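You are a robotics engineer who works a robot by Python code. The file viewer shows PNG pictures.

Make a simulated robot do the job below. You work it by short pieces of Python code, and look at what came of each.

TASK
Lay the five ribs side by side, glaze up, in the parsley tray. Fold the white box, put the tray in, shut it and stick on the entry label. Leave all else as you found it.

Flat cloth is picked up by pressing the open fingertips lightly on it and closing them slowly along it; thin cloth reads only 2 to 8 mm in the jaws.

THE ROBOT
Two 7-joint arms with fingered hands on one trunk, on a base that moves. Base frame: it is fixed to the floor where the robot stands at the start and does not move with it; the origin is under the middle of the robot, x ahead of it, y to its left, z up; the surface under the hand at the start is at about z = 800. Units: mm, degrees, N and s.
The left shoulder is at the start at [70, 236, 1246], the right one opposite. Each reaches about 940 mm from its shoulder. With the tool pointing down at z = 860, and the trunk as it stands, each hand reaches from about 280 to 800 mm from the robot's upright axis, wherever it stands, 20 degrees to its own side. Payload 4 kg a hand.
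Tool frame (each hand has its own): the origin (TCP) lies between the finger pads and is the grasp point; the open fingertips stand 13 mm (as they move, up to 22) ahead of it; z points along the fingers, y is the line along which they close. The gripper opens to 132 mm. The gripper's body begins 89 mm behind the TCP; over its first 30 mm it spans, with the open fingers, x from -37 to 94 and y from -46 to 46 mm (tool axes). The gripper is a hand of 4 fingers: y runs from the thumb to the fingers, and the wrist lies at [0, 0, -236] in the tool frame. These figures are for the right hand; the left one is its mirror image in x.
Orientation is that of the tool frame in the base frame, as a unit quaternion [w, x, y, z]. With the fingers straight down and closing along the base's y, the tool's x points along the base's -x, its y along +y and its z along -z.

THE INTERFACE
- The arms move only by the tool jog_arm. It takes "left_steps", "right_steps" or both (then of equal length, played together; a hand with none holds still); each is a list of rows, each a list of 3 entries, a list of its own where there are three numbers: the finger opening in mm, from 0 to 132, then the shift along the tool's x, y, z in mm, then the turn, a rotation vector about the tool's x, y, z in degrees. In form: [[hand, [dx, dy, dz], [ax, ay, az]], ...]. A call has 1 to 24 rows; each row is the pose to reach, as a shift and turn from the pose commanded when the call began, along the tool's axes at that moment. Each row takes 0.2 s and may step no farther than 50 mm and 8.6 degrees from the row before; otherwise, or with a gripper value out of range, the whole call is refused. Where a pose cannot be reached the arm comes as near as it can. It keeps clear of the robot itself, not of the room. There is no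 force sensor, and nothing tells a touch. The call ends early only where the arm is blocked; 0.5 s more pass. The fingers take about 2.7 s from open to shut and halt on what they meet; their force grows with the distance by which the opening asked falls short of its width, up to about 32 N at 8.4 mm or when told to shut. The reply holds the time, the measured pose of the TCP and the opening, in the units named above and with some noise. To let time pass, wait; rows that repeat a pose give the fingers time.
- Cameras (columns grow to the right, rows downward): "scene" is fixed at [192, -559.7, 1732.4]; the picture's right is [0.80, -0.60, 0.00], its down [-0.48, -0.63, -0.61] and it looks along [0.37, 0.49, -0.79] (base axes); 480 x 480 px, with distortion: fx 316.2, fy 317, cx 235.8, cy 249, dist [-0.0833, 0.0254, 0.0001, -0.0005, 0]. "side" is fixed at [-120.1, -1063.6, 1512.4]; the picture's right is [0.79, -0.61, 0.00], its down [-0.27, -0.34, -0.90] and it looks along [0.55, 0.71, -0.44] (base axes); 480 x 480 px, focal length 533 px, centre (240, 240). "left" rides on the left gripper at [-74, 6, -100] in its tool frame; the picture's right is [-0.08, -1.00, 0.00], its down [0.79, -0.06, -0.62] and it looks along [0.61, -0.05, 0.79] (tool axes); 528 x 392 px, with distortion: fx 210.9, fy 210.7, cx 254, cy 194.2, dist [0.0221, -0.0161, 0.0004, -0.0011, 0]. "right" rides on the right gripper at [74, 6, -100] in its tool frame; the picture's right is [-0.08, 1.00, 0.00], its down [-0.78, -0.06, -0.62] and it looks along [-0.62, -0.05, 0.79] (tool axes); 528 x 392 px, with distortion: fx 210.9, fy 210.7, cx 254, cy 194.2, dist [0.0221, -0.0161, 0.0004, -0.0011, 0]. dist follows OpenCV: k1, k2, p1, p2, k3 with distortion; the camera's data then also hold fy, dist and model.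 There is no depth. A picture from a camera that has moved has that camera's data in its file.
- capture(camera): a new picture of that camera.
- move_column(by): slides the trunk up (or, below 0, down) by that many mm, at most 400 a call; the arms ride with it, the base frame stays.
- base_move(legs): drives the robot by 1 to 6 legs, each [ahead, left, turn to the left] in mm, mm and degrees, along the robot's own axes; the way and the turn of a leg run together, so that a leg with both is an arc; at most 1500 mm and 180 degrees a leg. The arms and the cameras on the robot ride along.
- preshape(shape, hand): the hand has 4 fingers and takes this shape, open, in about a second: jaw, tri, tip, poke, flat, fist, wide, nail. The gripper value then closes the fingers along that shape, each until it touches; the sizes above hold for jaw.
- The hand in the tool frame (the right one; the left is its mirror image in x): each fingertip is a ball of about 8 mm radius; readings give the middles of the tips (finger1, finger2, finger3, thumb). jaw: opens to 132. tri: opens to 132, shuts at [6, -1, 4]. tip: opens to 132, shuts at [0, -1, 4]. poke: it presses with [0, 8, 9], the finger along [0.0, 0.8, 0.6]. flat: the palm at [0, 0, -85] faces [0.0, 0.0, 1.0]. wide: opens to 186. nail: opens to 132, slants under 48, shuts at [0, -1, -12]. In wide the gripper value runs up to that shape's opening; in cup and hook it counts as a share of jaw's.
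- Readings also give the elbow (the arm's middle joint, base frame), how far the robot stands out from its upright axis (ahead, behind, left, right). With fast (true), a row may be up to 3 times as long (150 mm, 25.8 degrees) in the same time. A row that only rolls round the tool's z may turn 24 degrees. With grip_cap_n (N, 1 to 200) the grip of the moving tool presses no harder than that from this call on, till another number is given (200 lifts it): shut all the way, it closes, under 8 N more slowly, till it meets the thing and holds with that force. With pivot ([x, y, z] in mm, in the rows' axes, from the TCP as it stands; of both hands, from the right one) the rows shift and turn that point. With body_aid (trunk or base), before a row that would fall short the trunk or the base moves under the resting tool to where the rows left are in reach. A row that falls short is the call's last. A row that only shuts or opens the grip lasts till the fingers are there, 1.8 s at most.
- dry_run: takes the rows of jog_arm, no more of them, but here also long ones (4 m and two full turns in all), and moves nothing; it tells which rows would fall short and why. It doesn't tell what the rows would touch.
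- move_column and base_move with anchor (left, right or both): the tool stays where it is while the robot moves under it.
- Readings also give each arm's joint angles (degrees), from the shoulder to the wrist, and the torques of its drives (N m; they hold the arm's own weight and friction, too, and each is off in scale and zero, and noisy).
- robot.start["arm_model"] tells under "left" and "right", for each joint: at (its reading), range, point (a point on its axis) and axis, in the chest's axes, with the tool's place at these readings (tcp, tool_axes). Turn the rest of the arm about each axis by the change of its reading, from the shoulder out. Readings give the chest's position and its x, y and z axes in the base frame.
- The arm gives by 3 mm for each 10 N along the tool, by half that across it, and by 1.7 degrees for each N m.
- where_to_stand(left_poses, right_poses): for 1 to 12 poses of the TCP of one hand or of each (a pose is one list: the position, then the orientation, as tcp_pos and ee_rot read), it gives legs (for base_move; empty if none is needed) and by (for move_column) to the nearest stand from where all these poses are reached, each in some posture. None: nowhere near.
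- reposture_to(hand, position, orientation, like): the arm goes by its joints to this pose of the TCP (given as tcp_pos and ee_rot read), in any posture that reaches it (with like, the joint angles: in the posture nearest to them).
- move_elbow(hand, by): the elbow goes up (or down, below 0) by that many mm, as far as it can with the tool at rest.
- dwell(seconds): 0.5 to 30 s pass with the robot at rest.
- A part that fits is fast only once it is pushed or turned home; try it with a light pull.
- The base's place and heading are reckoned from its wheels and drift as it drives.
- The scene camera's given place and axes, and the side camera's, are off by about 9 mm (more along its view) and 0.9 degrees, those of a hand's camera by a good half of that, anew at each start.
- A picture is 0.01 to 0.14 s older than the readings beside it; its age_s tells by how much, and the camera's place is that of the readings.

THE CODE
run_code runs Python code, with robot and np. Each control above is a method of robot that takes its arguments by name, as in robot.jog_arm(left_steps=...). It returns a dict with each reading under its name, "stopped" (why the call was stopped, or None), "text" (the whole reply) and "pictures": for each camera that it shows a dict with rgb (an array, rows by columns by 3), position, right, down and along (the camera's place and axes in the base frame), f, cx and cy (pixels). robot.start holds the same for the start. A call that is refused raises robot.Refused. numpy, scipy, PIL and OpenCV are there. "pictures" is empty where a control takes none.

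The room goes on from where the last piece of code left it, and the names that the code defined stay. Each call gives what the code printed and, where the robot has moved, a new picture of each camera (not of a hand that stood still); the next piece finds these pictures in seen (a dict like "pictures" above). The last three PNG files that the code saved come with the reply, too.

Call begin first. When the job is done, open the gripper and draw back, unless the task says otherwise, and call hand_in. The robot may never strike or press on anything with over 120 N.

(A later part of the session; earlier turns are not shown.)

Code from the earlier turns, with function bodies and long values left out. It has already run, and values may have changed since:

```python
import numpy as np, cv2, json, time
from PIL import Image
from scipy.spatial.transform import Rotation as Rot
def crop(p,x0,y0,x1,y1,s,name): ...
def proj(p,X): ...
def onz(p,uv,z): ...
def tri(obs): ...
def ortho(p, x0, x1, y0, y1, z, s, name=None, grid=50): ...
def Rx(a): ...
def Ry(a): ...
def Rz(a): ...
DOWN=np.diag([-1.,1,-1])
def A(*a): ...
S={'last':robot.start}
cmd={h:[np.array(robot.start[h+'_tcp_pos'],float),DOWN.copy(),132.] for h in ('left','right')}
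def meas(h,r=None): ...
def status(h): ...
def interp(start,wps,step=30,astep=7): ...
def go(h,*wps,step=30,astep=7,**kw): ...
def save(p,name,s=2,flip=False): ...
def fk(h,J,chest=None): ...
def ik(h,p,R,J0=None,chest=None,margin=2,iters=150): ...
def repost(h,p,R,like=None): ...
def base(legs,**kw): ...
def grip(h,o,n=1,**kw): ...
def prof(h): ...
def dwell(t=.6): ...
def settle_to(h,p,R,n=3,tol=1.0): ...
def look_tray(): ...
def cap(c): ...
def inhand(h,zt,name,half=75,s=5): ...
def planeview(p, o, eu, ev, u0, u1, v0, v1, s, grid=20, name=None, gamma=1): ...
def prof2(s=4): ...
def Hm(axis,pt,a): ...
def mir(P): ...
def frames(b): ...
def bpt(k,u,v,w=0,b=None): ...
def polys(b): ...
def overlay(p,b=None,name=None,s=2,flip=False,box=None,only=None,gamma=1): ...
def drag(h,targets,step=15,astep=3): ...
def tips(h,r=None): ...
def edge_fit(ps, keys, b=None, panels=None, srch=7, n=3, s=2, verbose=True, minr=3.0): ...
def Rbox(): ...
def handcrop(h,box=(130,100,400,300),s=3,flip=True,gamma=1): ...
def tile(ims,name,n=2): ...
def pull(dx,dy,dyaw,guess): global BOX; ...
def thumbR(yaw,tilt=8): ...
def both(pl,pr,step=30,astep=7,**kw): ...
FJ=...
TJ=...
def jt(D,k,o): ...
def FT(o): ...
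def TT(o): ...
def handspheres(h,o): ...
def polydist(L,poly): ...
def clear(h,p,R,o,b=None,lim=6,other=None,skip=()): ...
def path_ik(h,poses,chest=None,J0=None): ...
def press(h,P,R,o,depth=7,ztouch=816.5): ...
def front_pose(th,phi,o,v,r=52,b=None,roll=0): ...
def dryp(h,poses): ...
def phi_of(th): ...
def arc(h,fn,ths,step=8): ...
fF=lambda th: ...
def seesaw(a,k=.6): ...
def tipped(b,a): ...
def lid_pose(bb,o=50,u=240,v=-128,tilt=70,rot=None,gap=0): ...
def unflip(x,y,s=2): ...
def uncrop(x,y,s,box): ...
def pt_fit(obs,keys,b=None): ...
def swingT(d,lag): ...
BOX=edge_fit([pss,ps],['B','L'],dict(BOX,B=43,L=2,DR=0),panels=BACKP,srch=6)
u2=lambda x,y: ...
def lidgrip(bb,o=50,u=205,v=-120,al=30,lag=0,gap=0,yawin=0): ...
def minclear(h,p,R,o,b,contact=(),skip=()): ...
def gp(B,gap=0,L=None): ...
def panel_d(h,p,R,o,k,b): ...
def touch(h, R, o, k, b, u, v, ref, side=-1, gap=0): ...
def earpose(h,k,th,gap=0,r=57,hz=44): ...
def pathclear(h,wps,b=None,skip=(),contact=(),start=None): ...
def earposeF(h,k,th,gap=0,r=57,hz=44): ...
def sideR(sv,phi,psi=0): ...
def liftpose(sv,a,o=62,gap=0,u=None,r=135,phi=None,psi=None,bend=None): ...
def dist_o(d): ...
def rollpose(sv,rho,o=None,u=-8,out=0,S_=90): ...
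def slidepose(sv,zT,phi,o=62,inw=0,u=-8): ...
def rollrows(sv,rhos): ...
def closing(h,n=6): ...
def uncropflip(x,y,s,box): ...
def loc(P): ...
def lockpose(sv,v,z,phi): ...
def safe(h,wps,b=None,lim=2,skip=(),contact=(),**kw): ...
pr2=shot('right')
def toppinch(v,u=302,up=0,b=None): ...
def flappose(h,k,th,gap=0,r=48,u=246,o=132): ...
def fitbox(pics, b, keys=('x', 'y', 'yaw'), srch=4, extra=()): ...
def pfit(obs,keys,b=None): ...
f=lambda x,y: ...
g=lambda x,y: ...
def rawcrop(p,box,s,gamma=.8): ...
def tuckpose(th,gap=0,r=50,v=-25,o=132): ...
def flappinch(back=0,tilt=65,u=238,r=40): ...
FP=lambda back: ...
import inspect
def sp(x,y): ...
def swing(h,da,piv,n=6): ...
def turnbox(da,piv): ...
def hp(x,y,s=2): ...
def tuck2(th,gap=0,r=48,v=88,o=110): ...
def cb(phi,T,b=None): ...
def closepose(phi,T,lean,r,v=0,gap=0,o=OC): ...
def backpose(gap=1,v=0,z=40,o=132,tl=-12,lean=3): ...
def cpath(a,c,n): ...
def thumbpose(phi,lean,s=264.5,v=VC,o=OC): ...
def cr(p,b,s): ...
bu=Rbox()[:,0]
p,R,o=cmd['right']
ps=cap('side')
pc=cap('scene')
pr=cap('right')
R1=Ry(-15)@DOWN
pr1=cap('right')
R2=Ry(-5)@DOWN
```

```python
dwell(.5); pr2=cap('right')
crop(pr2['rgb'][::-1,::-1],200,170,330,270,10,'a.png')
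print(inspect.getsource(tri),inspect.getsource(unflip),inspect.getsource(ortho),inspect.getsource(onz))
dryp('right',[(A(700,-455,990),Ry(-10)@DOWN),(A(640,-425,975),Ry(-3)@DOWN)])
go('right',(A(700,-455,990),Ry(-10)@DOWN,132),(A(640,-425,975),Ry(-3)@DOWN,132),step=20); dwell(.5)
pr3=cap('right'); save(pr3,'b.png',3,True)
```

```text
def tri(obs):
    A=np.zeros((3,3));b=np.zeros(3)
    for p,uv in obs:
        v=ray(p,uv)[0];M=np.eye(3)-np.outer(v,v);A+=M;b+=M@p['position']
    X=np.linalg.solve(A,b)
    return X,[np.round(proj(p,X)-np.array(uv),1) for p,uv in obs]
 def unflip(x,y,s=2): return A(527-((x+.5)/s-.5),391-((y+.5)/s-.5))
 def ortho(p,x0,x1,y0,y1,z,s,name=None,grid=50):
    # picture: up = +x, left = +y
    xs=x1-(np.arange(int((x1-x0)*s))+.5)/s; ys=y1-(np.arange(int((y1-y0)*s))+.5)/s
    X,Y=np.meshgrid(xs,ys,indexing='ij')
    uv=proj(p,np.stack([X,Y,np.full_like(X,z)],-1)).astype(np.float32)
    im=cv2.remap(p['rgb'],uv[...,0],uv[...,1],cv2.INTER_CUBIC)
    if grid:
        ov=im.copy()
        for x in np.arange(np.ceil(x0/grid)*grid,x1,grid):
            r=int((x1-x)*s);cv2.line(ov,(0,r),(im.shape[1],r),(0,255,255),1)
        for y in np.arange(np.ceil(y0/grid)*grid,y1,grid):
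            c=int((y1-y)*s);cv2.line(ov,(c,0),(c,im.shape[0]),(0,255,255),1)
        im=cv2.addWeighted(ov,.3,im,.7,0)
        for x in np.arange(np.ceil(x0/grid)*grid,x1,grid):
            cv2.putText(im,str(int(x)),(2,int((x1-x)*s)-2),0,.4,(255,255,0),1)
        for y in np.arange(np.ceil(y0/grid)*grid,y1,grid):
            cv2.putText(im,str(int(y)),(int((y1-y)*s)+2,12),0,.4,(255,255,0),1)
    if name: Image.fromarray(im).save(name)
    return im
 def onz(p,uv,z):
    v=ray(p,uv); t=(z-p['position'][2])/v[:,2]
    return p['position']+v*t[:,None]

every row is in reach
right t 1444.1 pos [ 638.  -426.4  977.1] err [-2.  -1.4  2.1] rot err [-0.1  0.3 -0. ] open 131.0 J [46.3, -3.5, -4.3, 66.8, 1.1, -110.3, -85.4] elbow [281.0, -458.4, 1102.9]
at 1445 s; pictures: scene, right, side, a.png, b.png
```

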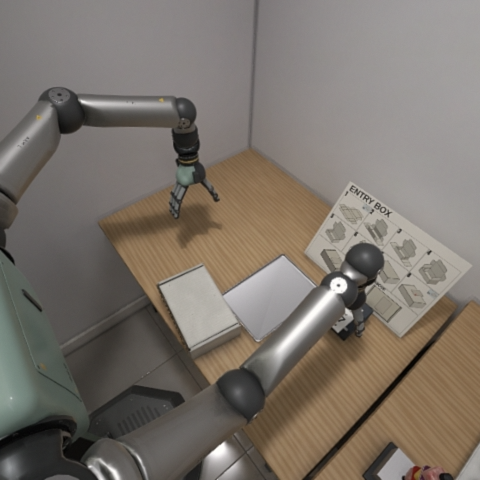

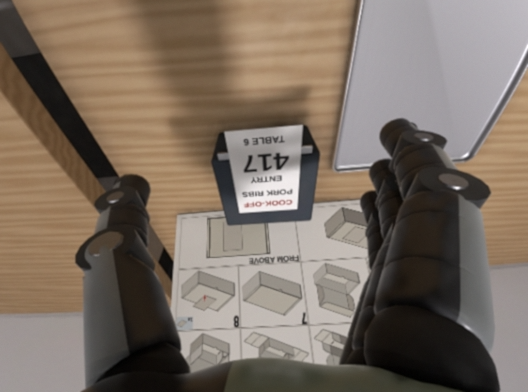

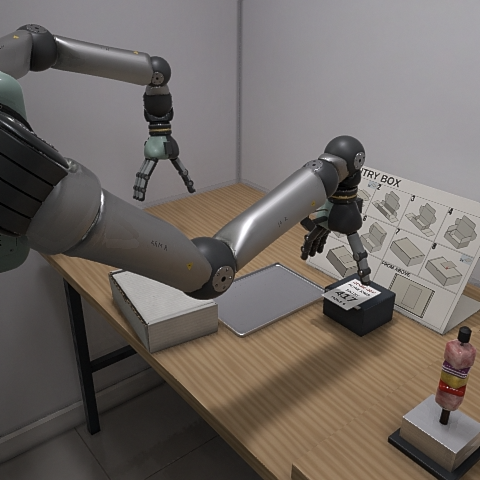

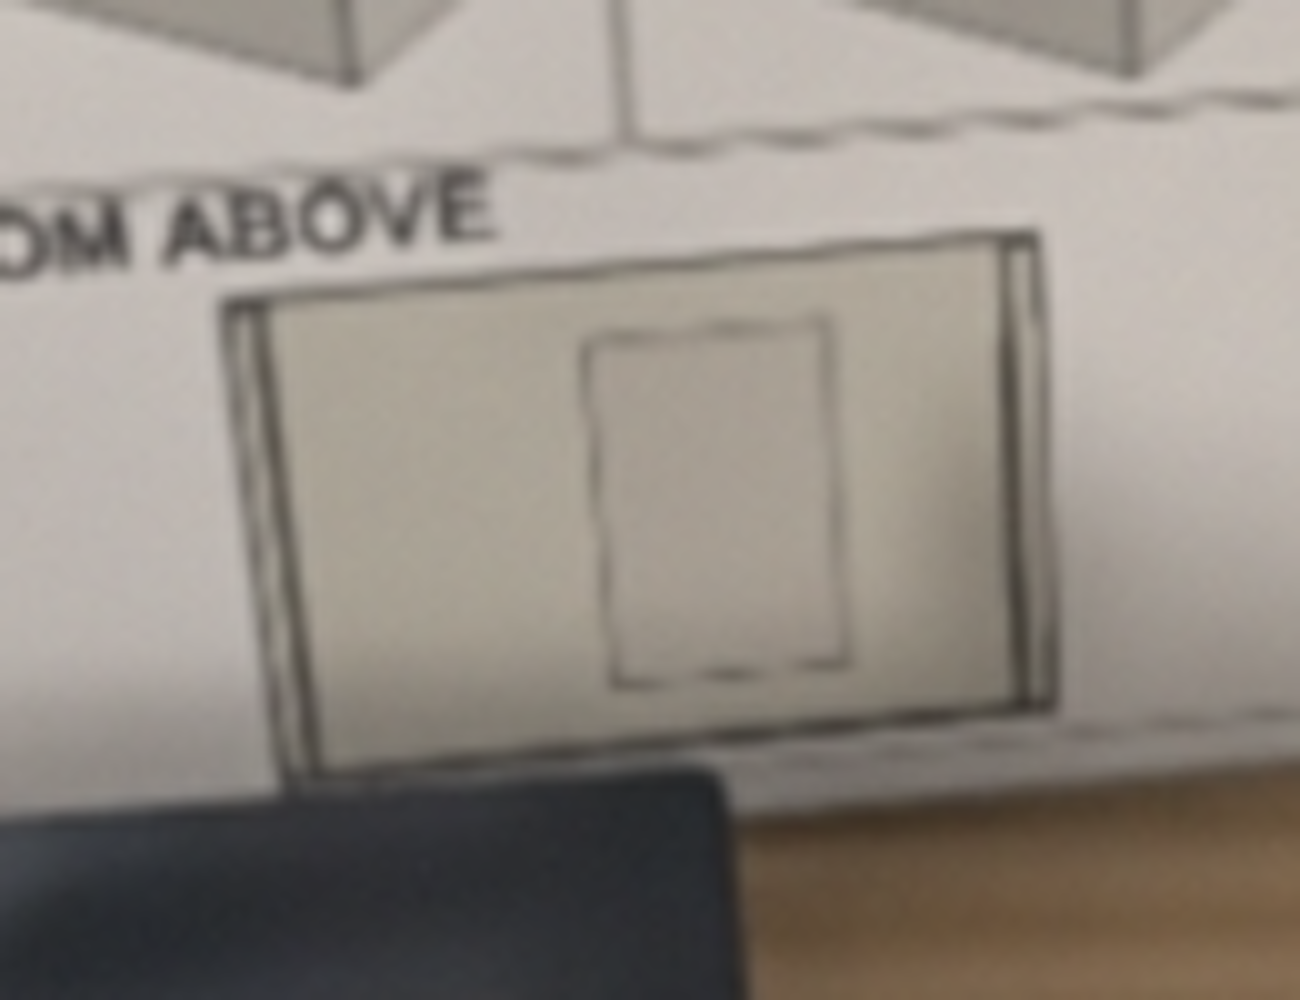

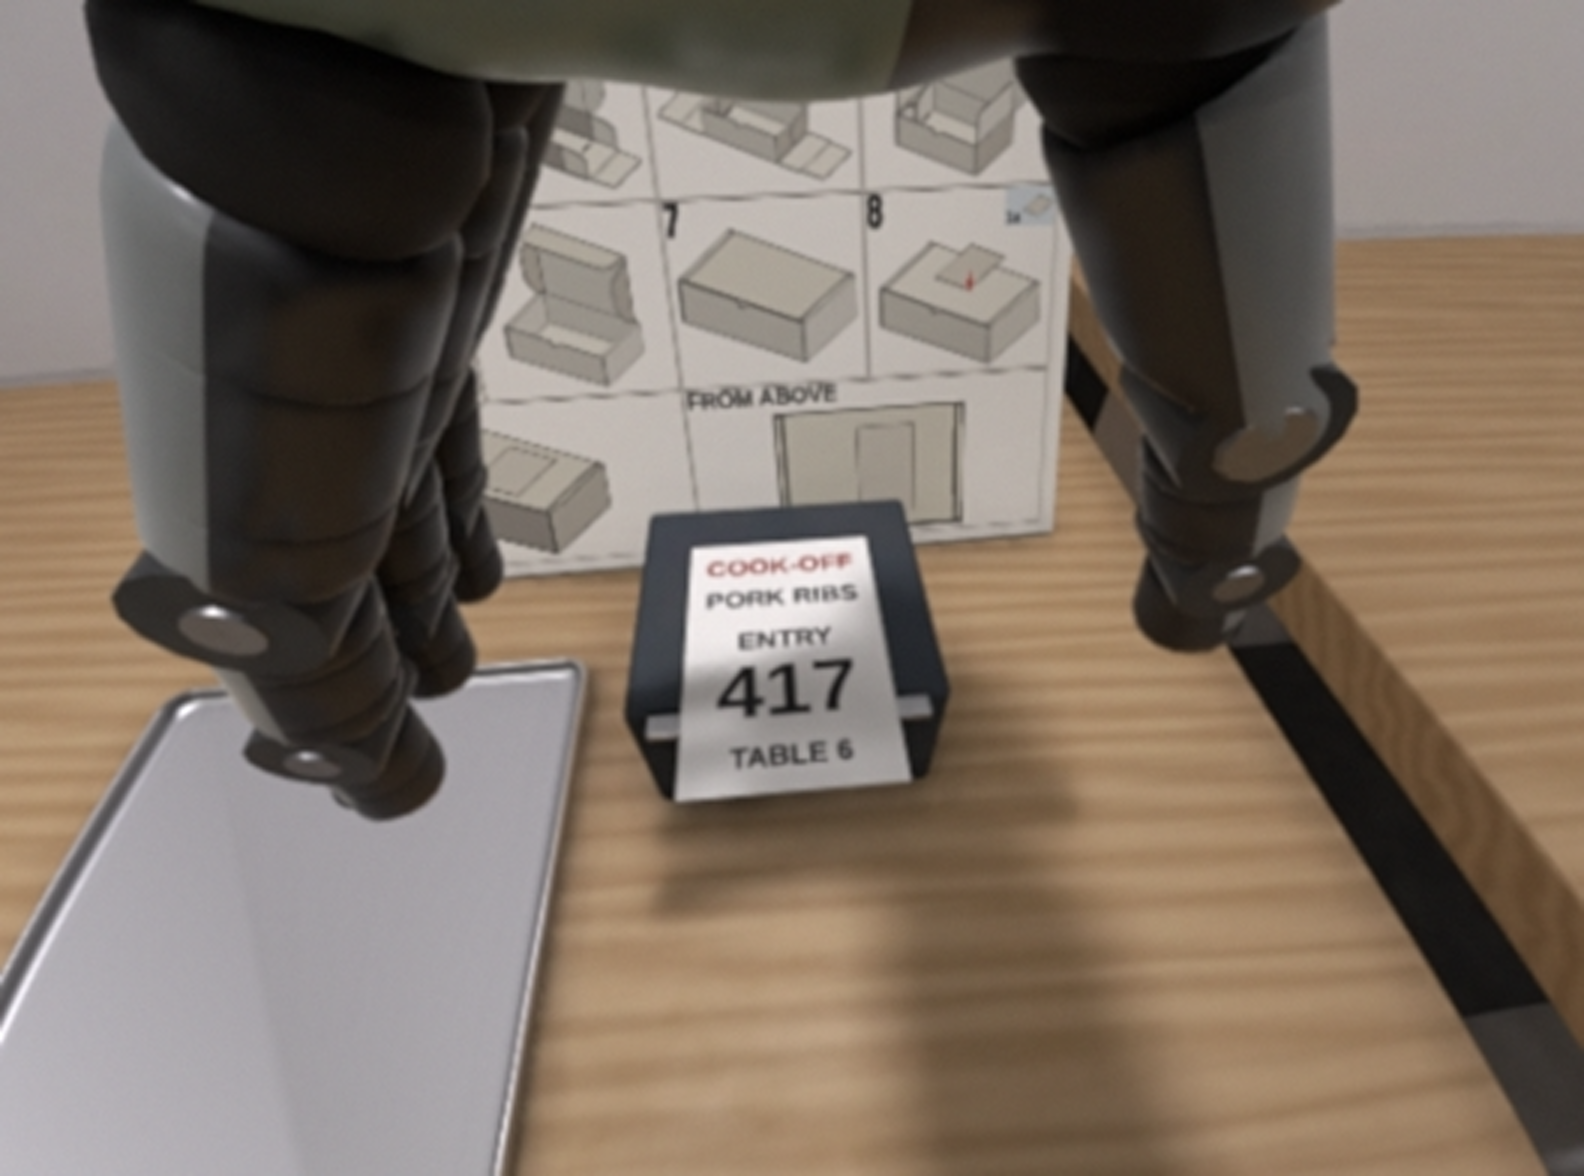

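```python
H=cv2.getPerspectiveTransform(np.float32([(222,300),(1040,232),(1055,712),(283,795)]),np.float32([(81,125),(81,-125),(-81,-125),(-81,125)]))
Lc=cv2.perspectiveTransform(np.float32([[(583,342),(830,318),(850,665),(615,688)]]),H)[0]; print(Lc.round(1),Lc.mean(0))
u3=lambda x,y:unflip(x,y,3)
pts={'LTL':[(pr1,u3(649,786)),(pr3,u3(692,547))],'LTR':[(pr1,u3(848,770)),(pr3,u3(866,535))],'LBR':[(pr1,u3(902,1152)),(pr3,u3(911,780))],
'barL':[(pr1,u3(564,1074)),(pr3,u3(647,739))],'barR':[(pr1,u3(928,1035)),(pr3,u3(932,714))],'DTL':[(pr1,u3(609,743)),(pr3,u3(651,516))],'DTR':[(pr1,u3(889,722)),(pr3,u3(902,499))]}
for k,o in pts.items(): print(k,*[np.round(x,1) for x in tri(o)])
s6=lambda x,y:A((x+.5)/6-.5+295,(y+.5)/6-.5+150)
for k,o in {'LBL':[(pr3,u3(675,801)),(ps,s6(160,868))],'LBR':[(pr3,u3(911,780)),(ps,s6(315,963))],'LTL':[(pr3,u3(692,547)),(ps,s6(358,772))],'LTR':[(pr3,u3(866,535)),(ps,s6(517,853))]}.items(): print(k,*[np.round(x,1) for x in tri(o)])
print(robot.start['arm_model']['right'])
```

```text
[[ 58.4  19. ]
 [ 59.2 -57.7]
 [-56.9 -58. ]
 [-56.4  17.9]] [  1.0766325 -19.686    ]
LTL [ 762.1 -378.2  874.9] [[-0.5 -0.2]
 [ 0.4  0.2]]
LTR [ 760.  -455.3  878.4] [[-0.6 -0.2]
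 [ 0.5  0.2]]
LBR [ 648.2 -456.5  872.9] [[-1.2 -0.4]
 [ 0.9  0.2]]
barL [ 673.4 -365.8  867. ] [[-0.8 -0.3]
 [ 0.6  0.2]]
barR [ 672.9 -468.5  871.6] [[-1.2 -0.4]
 [ 0.9  0.2]]
DTL [ 789.  -356.8  870.3] [[-0.4 -0.2]
 [ 0.4  0.2]]
DTR [ 782.8 -475.1  878.1] [[-0.6 -0.2]
 [ 0.5  0.1]]
LBL [ 648.3 -380.4  872.4] [[-1.3  1.5]
 [-0.8  0.1]]
LBR [ 649.3 -458.1  871.2] [[-0.3  0.7]
 [-0.3  0.2]]
LTL [ 763.8 -378.4  872.6] [[ 0.  -0.1]
 [ 0.1 -0. ]]
LTR [ 763.8 -456.7  874.2] [[ 0.  -0.1]
 [ 0.   0. ]]
{'at': [9.86, 124.88, -21.64, 113.93, -66.36, 27.28, 19.95], 'range': [[-66.0, 170.0], [-23.0, 147.0], [-147.0, 147.0], [2.0, 144.0], [-84.0, 84.0], [-115.0, 115.0], [-172.0, 172.0]], 'point': [[67.0, -160.7, 0.6], [67.0, -234.0, 0.7], [56.6, -319.4, 59.5], [62.9, -525.3, 192.4], [331.5, -512.4, 107.9], [344.0, -546.3, 38.2], [344.2, -546.4, -16.8]], 'axis': [[0.0, -1.0, 0.0012], [-0.9848, -0.0002, -0.1737], [-0.0993, -0.8196, 0.5642], [0.2307, 0.5326, 0.8143], [0.3018, -0.8348, 0.4605], [0.9399, 0.3414, 0.0029], [0.0035, -0.0013, -1.0]], 'slides': [False, False, False, False, False, False, False], 'tcp': [344.9, -546.6, -198.1], 'tool_axes': [[-1.0, -0.0002, -0.0035], [-0.0002, 1.0, -0.0013], [0.0035, -0.0013, -1.0]]}
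at 1445 s; pictures: none, as the robot has not moved
```

```python
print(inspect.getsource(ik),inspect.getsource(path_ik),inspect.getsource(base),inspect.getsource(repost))
def q(R): x,y,z,w=Rot.from_matrix(R).as_quat(); return [w,x,y,z]
def lab_R(tilt,yaw=0): return Rz(yaw)@Ry(tilt)@Rx(90)@Ry(-90)@DOWN
print(lab_R(0).round(2))
Pg=A(655,-418,873.5)
for yaw in (0,25,45):
    Rg=lab_R(0,yaw)
    Rp=Rbox()@Ry(20)@Rg; Pp=bpt('base',-45,-19.7,75+36)
    print(yaw,robot.where_to_stand(right_poses=[list(Pg)+q(Rg)])['text'].split('\n')[0][:200])
    print(yaw,robot.where_to_stand(right_poses=[list(Pp)+q(Rp)])['text'].split('\n')[0][:200])
    print(yaw,robot.where_to_stand(right_poses=[list(Pg)+q(Rg),list(Pp)+q(Rp)])['text'].split('\n')[0][:200])
print({k:jt(FJ,k,0).round(1) for k in FJ},{k:jt(TJ,k,0).round(1) for k in TJ})
```

```text
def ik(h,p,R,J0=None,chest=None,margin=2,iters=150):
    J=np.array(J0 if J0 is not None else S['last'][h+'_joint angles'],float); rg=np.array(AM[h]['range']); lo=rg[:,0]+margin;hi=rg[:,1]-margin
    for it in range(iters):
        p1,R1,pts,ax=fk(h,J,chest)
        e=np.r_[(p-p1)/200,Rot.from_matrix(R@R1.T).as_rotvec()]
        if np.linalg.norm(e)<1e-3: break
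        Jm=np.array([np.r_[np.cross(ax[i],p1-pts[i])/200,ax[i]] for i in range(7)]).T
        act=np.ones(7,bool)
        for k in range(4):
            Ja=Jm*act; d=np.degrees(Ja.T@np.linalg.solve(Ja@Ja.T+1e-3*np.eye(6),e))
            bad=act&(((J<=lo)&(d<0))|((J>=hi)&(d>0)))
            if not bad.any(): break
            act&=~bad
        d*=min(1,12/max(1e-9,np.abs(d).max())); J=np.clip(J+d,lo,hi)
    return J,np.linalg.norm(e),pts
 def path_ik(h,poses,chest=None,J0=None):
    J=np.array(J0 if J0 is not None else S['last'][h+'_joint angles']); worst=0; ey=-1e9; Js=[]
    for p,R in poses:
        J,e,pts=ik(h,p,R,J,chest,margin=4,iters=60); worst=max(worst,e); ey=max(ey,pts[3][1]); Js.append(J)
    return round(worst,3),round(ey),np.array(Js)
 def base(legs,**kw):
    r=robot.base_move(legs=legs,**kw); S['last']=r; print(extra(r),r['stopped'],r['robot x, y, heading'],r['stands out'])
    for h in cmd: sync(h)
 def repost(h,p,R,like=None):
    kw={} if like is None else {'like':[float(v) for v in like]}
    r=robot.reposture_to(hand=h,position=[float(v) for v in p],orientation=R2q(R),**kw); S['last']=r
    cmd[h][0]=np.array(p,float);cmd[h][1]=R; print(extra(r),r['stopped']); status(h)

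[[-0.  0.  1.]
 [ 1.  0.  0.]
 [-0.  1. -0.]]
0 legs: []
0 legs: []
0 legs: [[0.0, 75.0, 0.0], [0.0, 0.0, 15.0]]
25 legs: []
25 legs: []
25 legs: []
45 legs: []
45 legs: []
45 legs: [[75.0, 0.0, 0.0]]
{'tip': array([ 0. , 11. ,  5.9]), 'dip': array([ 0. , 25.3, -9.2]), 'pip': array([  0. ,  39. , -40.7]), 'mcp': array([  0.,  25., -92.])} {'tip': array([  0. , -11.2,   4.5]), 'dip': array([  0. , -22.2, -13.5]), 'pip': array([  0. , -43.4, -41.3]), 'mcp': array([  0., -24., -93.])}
at 1445 s; pictures: scene, side
```

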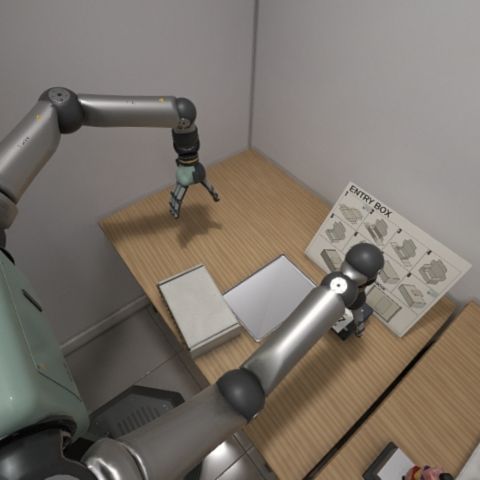

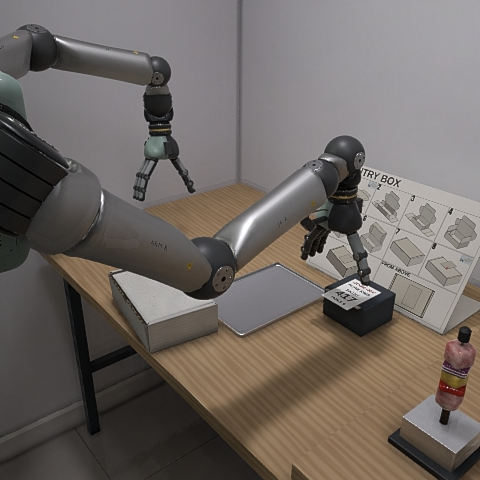

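```python
wps=[(A(610,-420,990),Ry(-35)@Rz(-25)@DOWN,60),(A(590,-418,950),lab_R(25),60),(A(590,-418,874),lab_R(0),40),(A(655,-418,874),lab_R(0),40)]
P=interp(cmd['right'],wps,30,7)
e=path_ik('right',[(p,R) for p,R,o in P]); print(e[0]); 
for J in e[2][::3]: print(J.round(0),fk('right',J,None)[2][3].round(0))
dryp('right',[w[:2] for w in wps]); print(pathclear('right',wps))
```

```text
0.0
[  42.   -3.   -4.   74.    3. -107.  -83.] [ 266. -459. 1084.]
[ 29.  -1.  -8.  94.   9. -98. -73.] [ 207. -470. 1033.]
[ 20.   1. -13. 105.  16. -86. -62.] [ 155. -483. 1003.]
[ 12.  -8.  -5. 108.  19. -74. -59.] [ 110. -433.  990.]
[  5. -19.   4. 110.  11. -60. -50.] [  69. -370.  995.]
[ -1. -19.   3. 110.   6. -45. -28.] [  34. -370.  991.]
[ -7. -17.   5. 100.  -3. -15. -16.] [   2. -385.  985.]
[ -2. -13.   7.  80.  -7.  11. -14.] [  32. -408.  980.]
every row is in reach
((8.3, 'table', 'thmid'), 36, 44, 'ik', np.float64(0.001), 'elbow y', -370)
at 1445 s; pictures: scene, side
```

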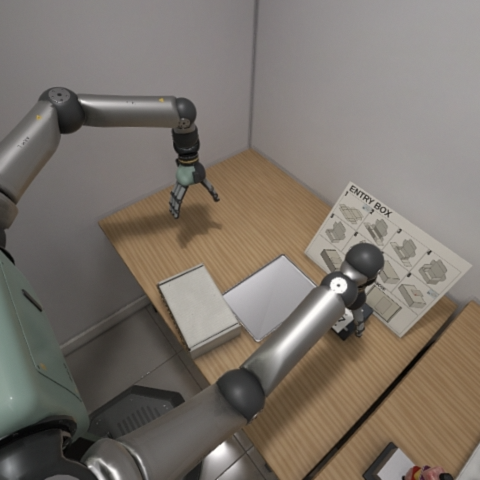

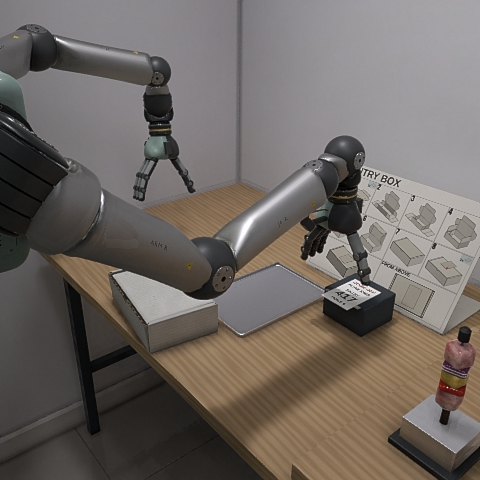

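```python
wps=[(A(610,-420,990),Ry(-35)@Rz(-25)@DOWN,60),(A(590,-418,950),lab_R(25),30),(A(600,-418,895),lab_R(5),28)]
safe('right',wps,lim=5,step=25); dwell(1)
pr=cap('right'); save(pr,'a.png',2); ps=cap('side'); crop(ps,150,200,410,380,5,'b.png')
```

```text
right t 1449.7 pos [ 594.9 -419.6  896.4] err [-5.1 -1.6  1.4] rot err [-0.1  0.4 -0.1] open 28.4 J [-5.2, 0.7, -12.6, 92.1, 12.8, -1.9, 0.2] elbow [8.0, -480.1, 968.7]
at 1451 s; pictures: scene, right, side, a.png, b.png
```

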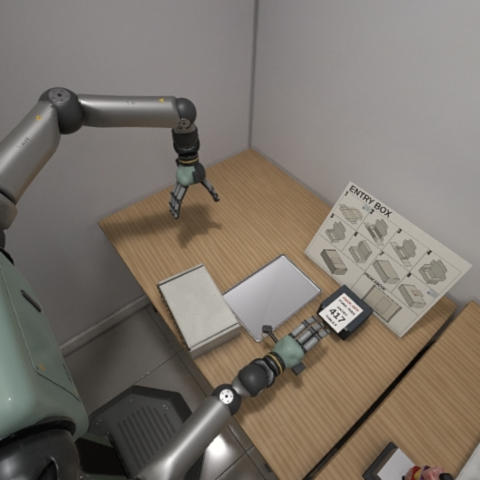

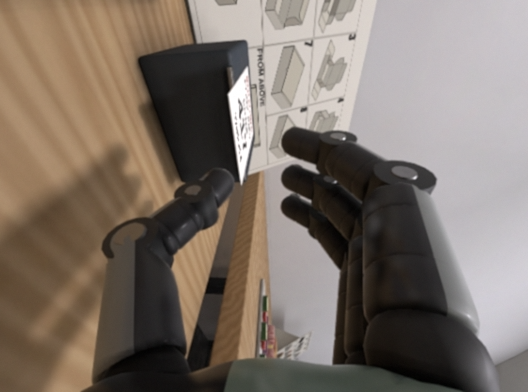

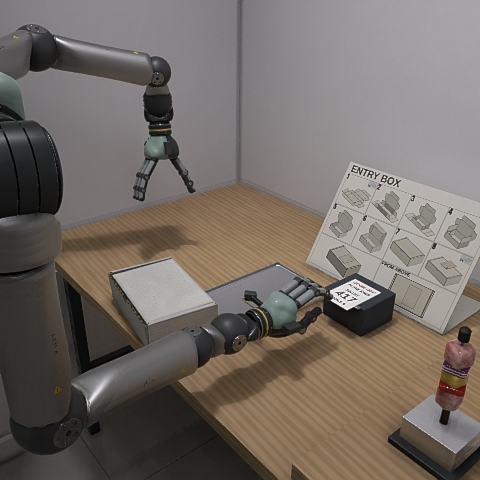

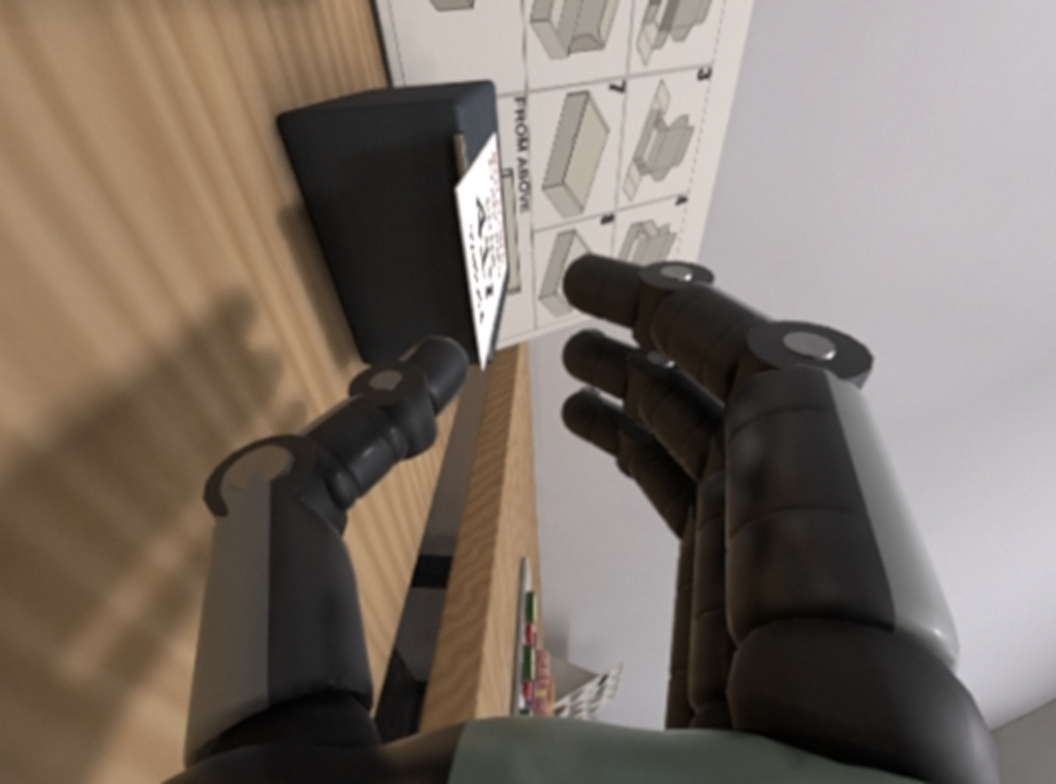

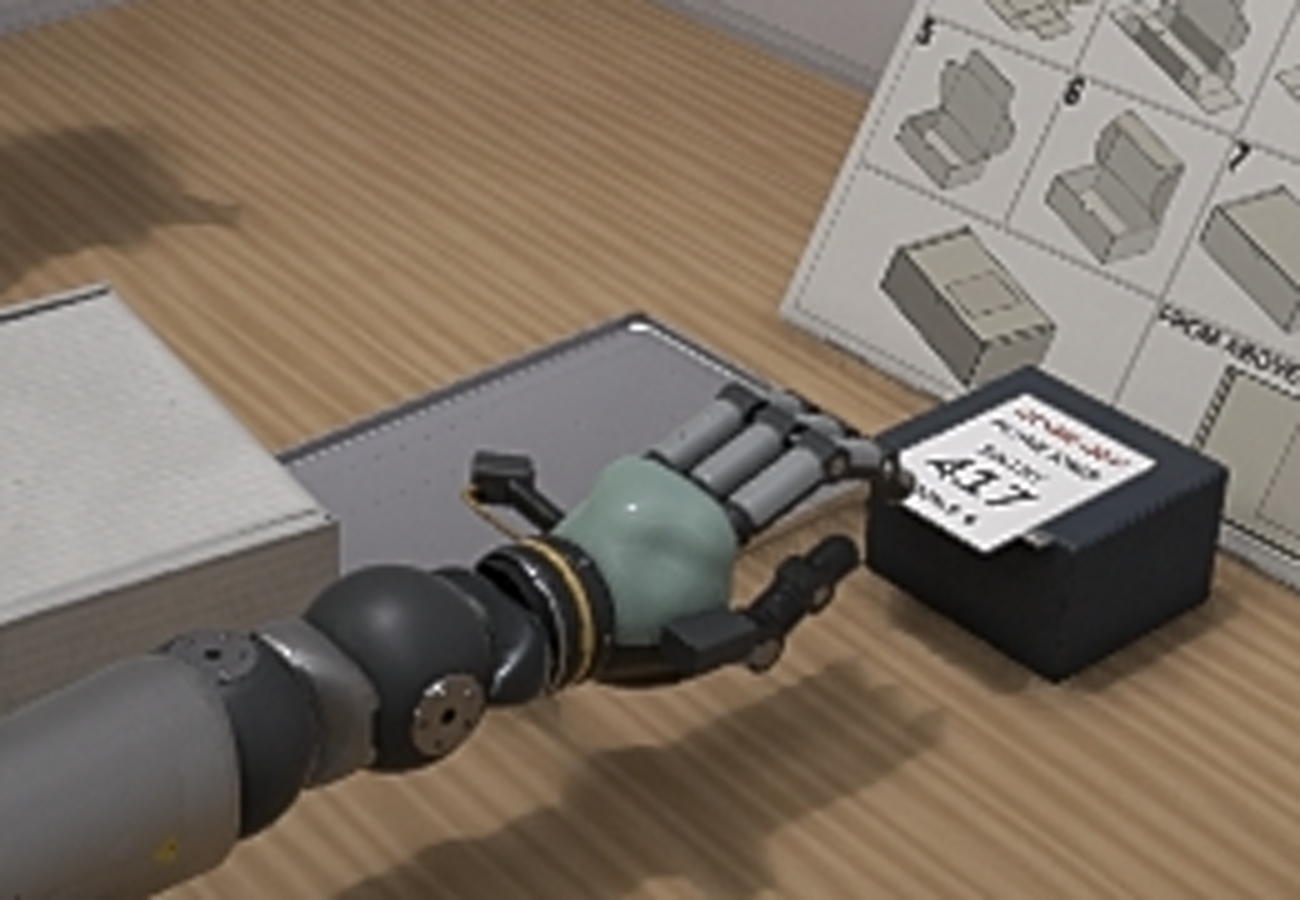

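```python
C={}
for k,o in {'LBL':[(pr3,u3(675,801)),(pr,hp(456,186))],'LBR':[(pr3,u3(911,780)),(pr,hp(483,368))],'LTL':[(pr3,u3(692,547)),(pr,hp(495,133))],'barL':[(pr3,u3(647,739)),(pr,hp(456,135))]}.items():
    C[k]=tri(o); print(k,*[np.round(x,1) for x in C[k]])
Rg=lab_R(3,0)
go('right',(A(615,-418.5,874),Rg,26),step=15); settle_to('right',A(625,-418.5,873.5),Rg); dwell(.5)
pr4=cap('right'); crop(pr4,150,20,380,260,4,'a.png')
for k in ('LBL','LBR','LTL','barL'): print(k,((proj(pr4,C[k][0])-A(150,20)+.5)*4).round(0))
status('right')
```

```text
LBL [ 644.1 -381.3  878.1] [[-0.9 -0.3]
 [ 0.3 -1.4]]
LBR [ 645.3 -456.7  878.2] [[-0.4 -0.3]
 [ 0.1 -0.4]]
LTL [ 757.7 -380.8  878.1] [[-1.  -0.3]
 [ 0.4 -1.3]]
barL [ 668.1 -369.7  875.4] [[-1.  -0.3]
 [ 0.4 -1.6]]
right t 1451.5 pos [ 609.4 -418.6  876.3] err [-5.6 -0.1  2.3] rot err [ 0.1  0.3 -0.2] open 26.7 J [-1.9, 0.2, -12.1, 84.1, 12.3, 4.6, 1.7] elbow [25.9, -479.5, 972.5]
LBL [437. 340.]
LBR [460. 741.]
LTL [453. 202.]
barL [421. 215.]
right t 1455.8 pos [ 622.2 -418.2  872.9] err [-4.8 -1.1  1.3] rot err [-0.2 -0.1 -0.1] open 27.8 J [0.2, -0.1, -12.1, 81.2, 12.3, 5.6, 1.6] elbow [40.8, -474.9, 972.8]
at 1456 s; pictures: scene, right, side, a.png
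```

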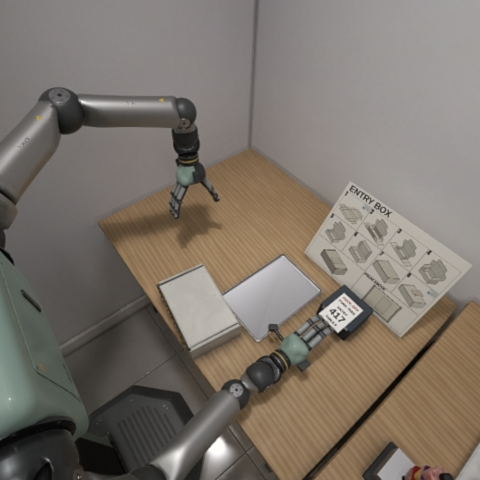

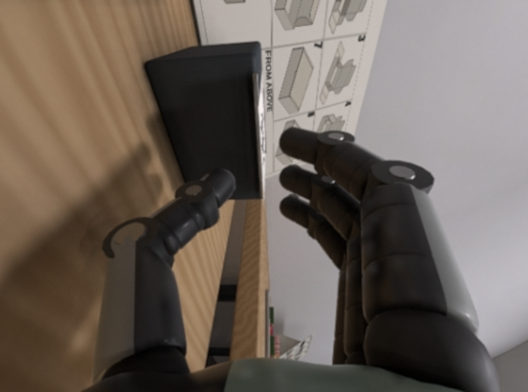

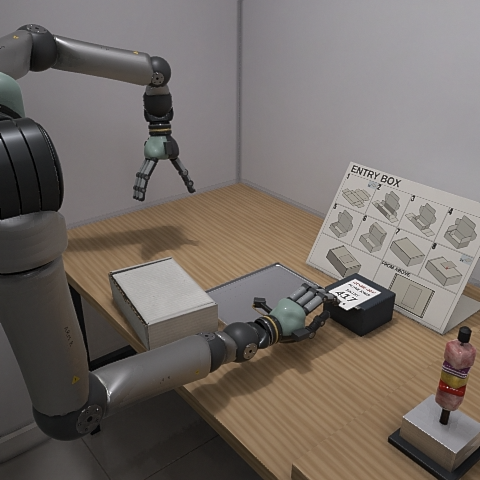

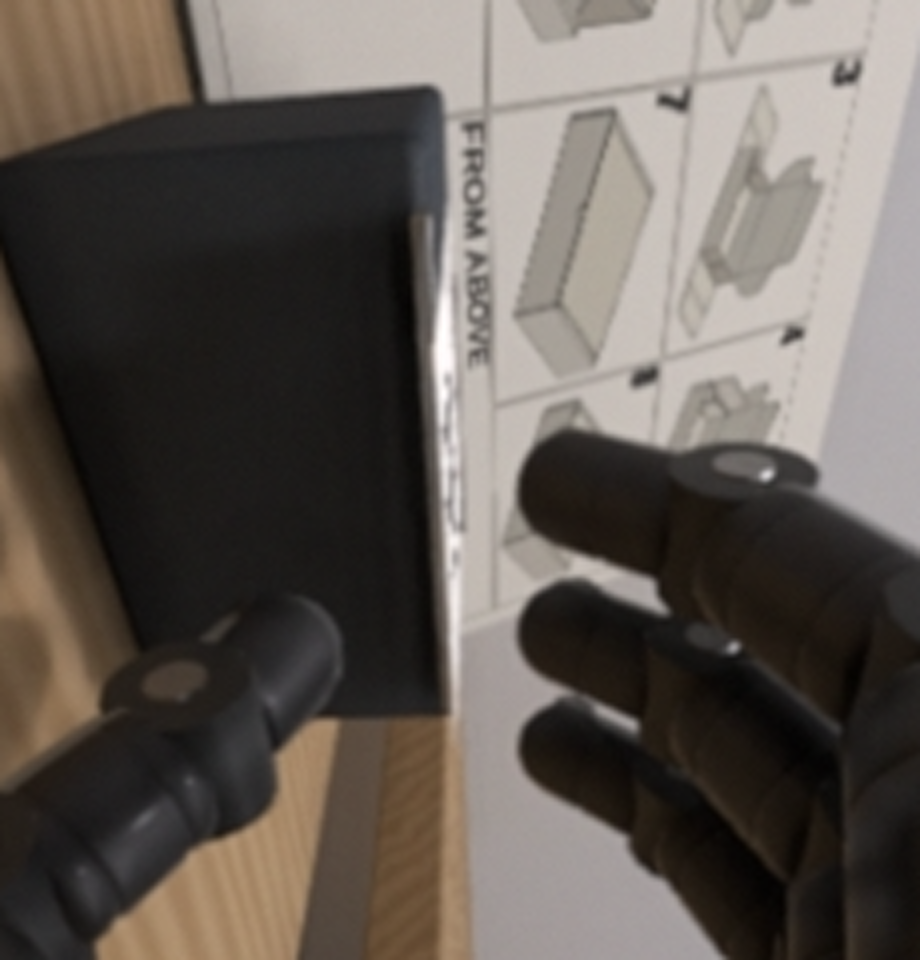

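```python
p=cmd['right'][0].copy(); m=meas('right')[0]; off=p-m; print(off)
go('right',(A(640,-419,876.3)+off,Rg,26),(A(650.5,-419,876.3)+off,Rg,26),step=6); dwell(1); status('right')
pr5=cap('right'); crop(pr5,150,20,380,260,4,'a.png'); pc=cap('scene'); crop(pc,280,280,380,380,9,'b.png')
for k in ('LBL','LBR','LTL','barL'): print(k,((proj(pr5,C[k][0])-A(150,20)+.5)*4).round(0))
```

```text
[ 4.8   1.14 -1.3 ]
right t 1457.3 pos [ 651.7 -417.7  875.9] err [-3.6  0.2  0.9] rot err [-0.2 -0.1 -0.1] open 27.8 J [4.8, -0.6, -11.6, 76.3, 11.8, 5.7, 2.0] elbow [64.9, -475.5, 973.9]
right t 1458.3 pos [ 651.5 -417.8  876.1] err [-3.8  0.1  1.1] rot err [-0.2 -0.1 -0.1] open 27.8 J [4.8, -0.6, -11.6, 76.4, 11.8, 5.7, 2.0] elbow [64.9, -475.5, 973.9]
LBL [415. 415.]
LBR [449. 857.]
LTL [443. 225.]
barL [397. 255.]
at 1458 s; pictures: scene, right, side, a.png, b.png
```

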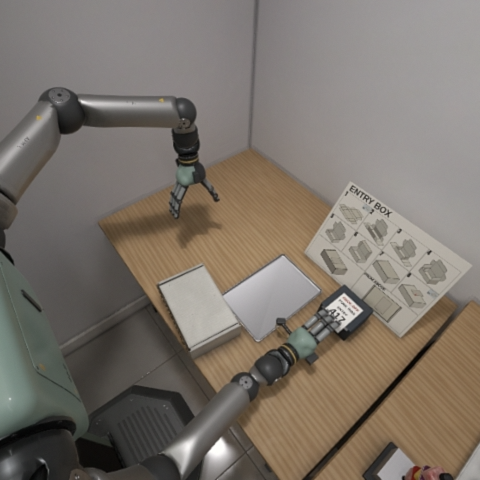

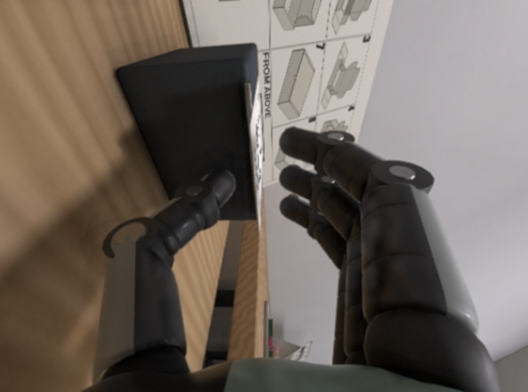

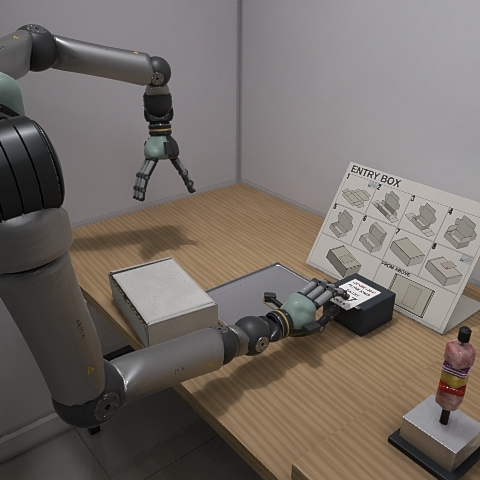

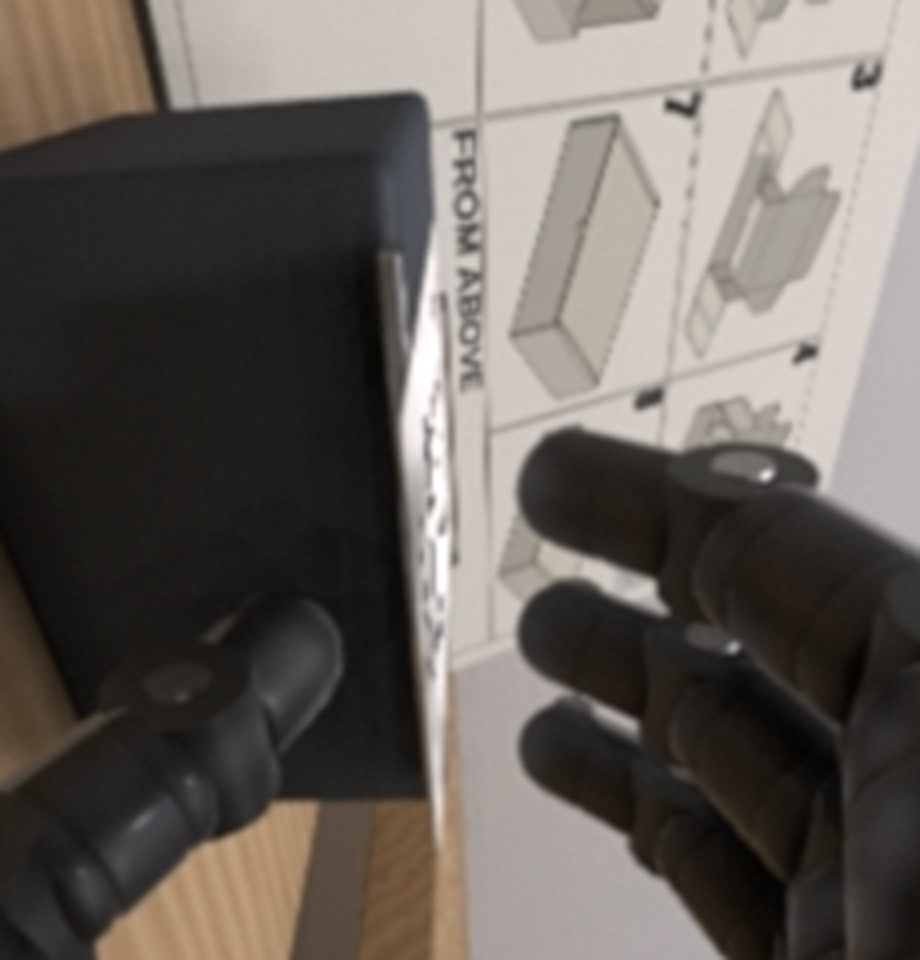

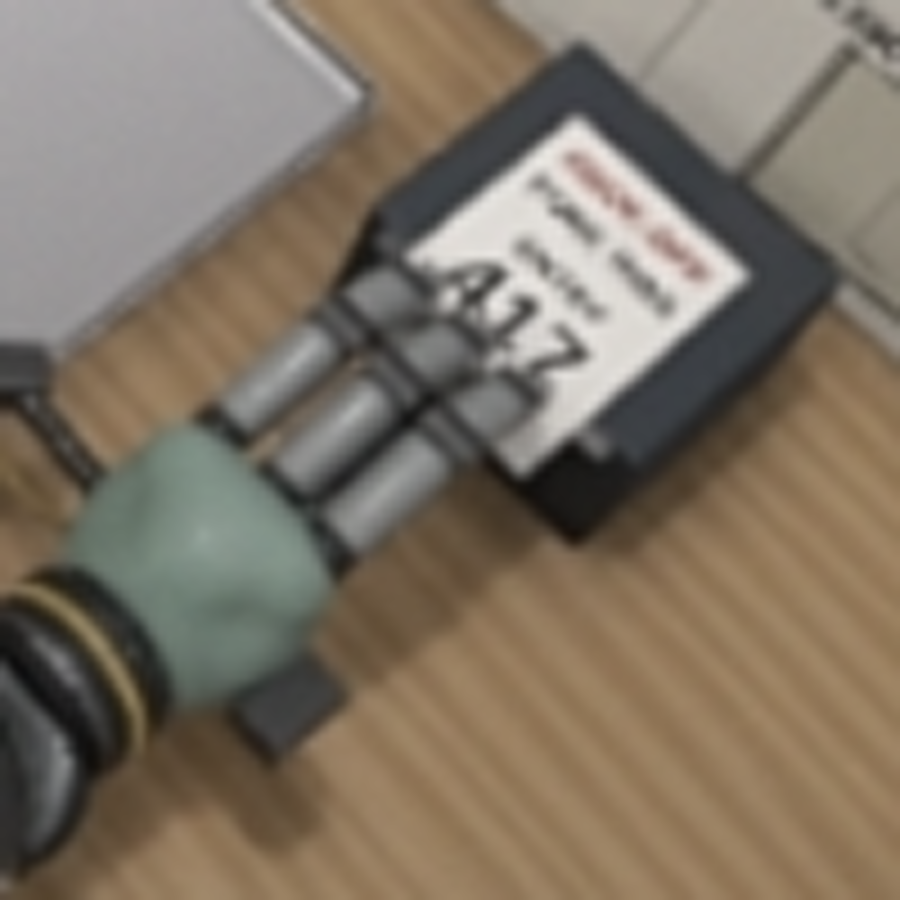

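```python
grip('right',0,8,grip_cap_n=14); dwell(1); status('right'); print(S['last']['right_fingertips'])
pr6=cap('right'); im1=cr(pr6,(170,40,350,260),4)
p,R,o=cmd['right']; t0=S['last']['right_joint torques']
go('right',(p+A(-12,0,1),R,0),step=2); dwell(.5)
pr7=cap('right'); im2=cr(pr7,(170,40,350,260),4); Image.fromarray(np.hstack([im1,im2])).save('a.png')
pc=cap('scene'); crop(pc,280,280,380,380,9,'b.png'); print(t0,S['last']['right_joint torques'])
```

```text
right t 1462.3 pos [ 652.  -417.8  876.4] err [-3.3  0.1  1.4] rot err [-0.2 -0.  -0.2] open 0.0 J [4.9, -0.7, -11.6, 76.3, 11.9, 5.8, 2.0] elbow [68.7, -470.9, 976.2]
[[23.1, 5.8, 3.7], [0.2, 4.6, 6.2], [-23.2, 6.4, 4.1], [-0.1, -8.2, 2.6]]
right t 1464.0 pos [ 639.9 -418.7  876.7] err [-3.4 -0.8  0.7] rot err [-0.3  0.  -0.3] open 0.0 J [2.9, -0.3, -11.7, 78.8, 12.0, 5.3, 1.8] elbow [57.2, -471.3, 972.8]
[10.3, -1.8, -0.38, 8.99, -0.06, 0.71, 0.06] [11.05, -1.29, 0.33, 9.92, -0.01, 0.96, 0.09]
at 1465 s; pictures: scene, right, side, a.png, b.png
```

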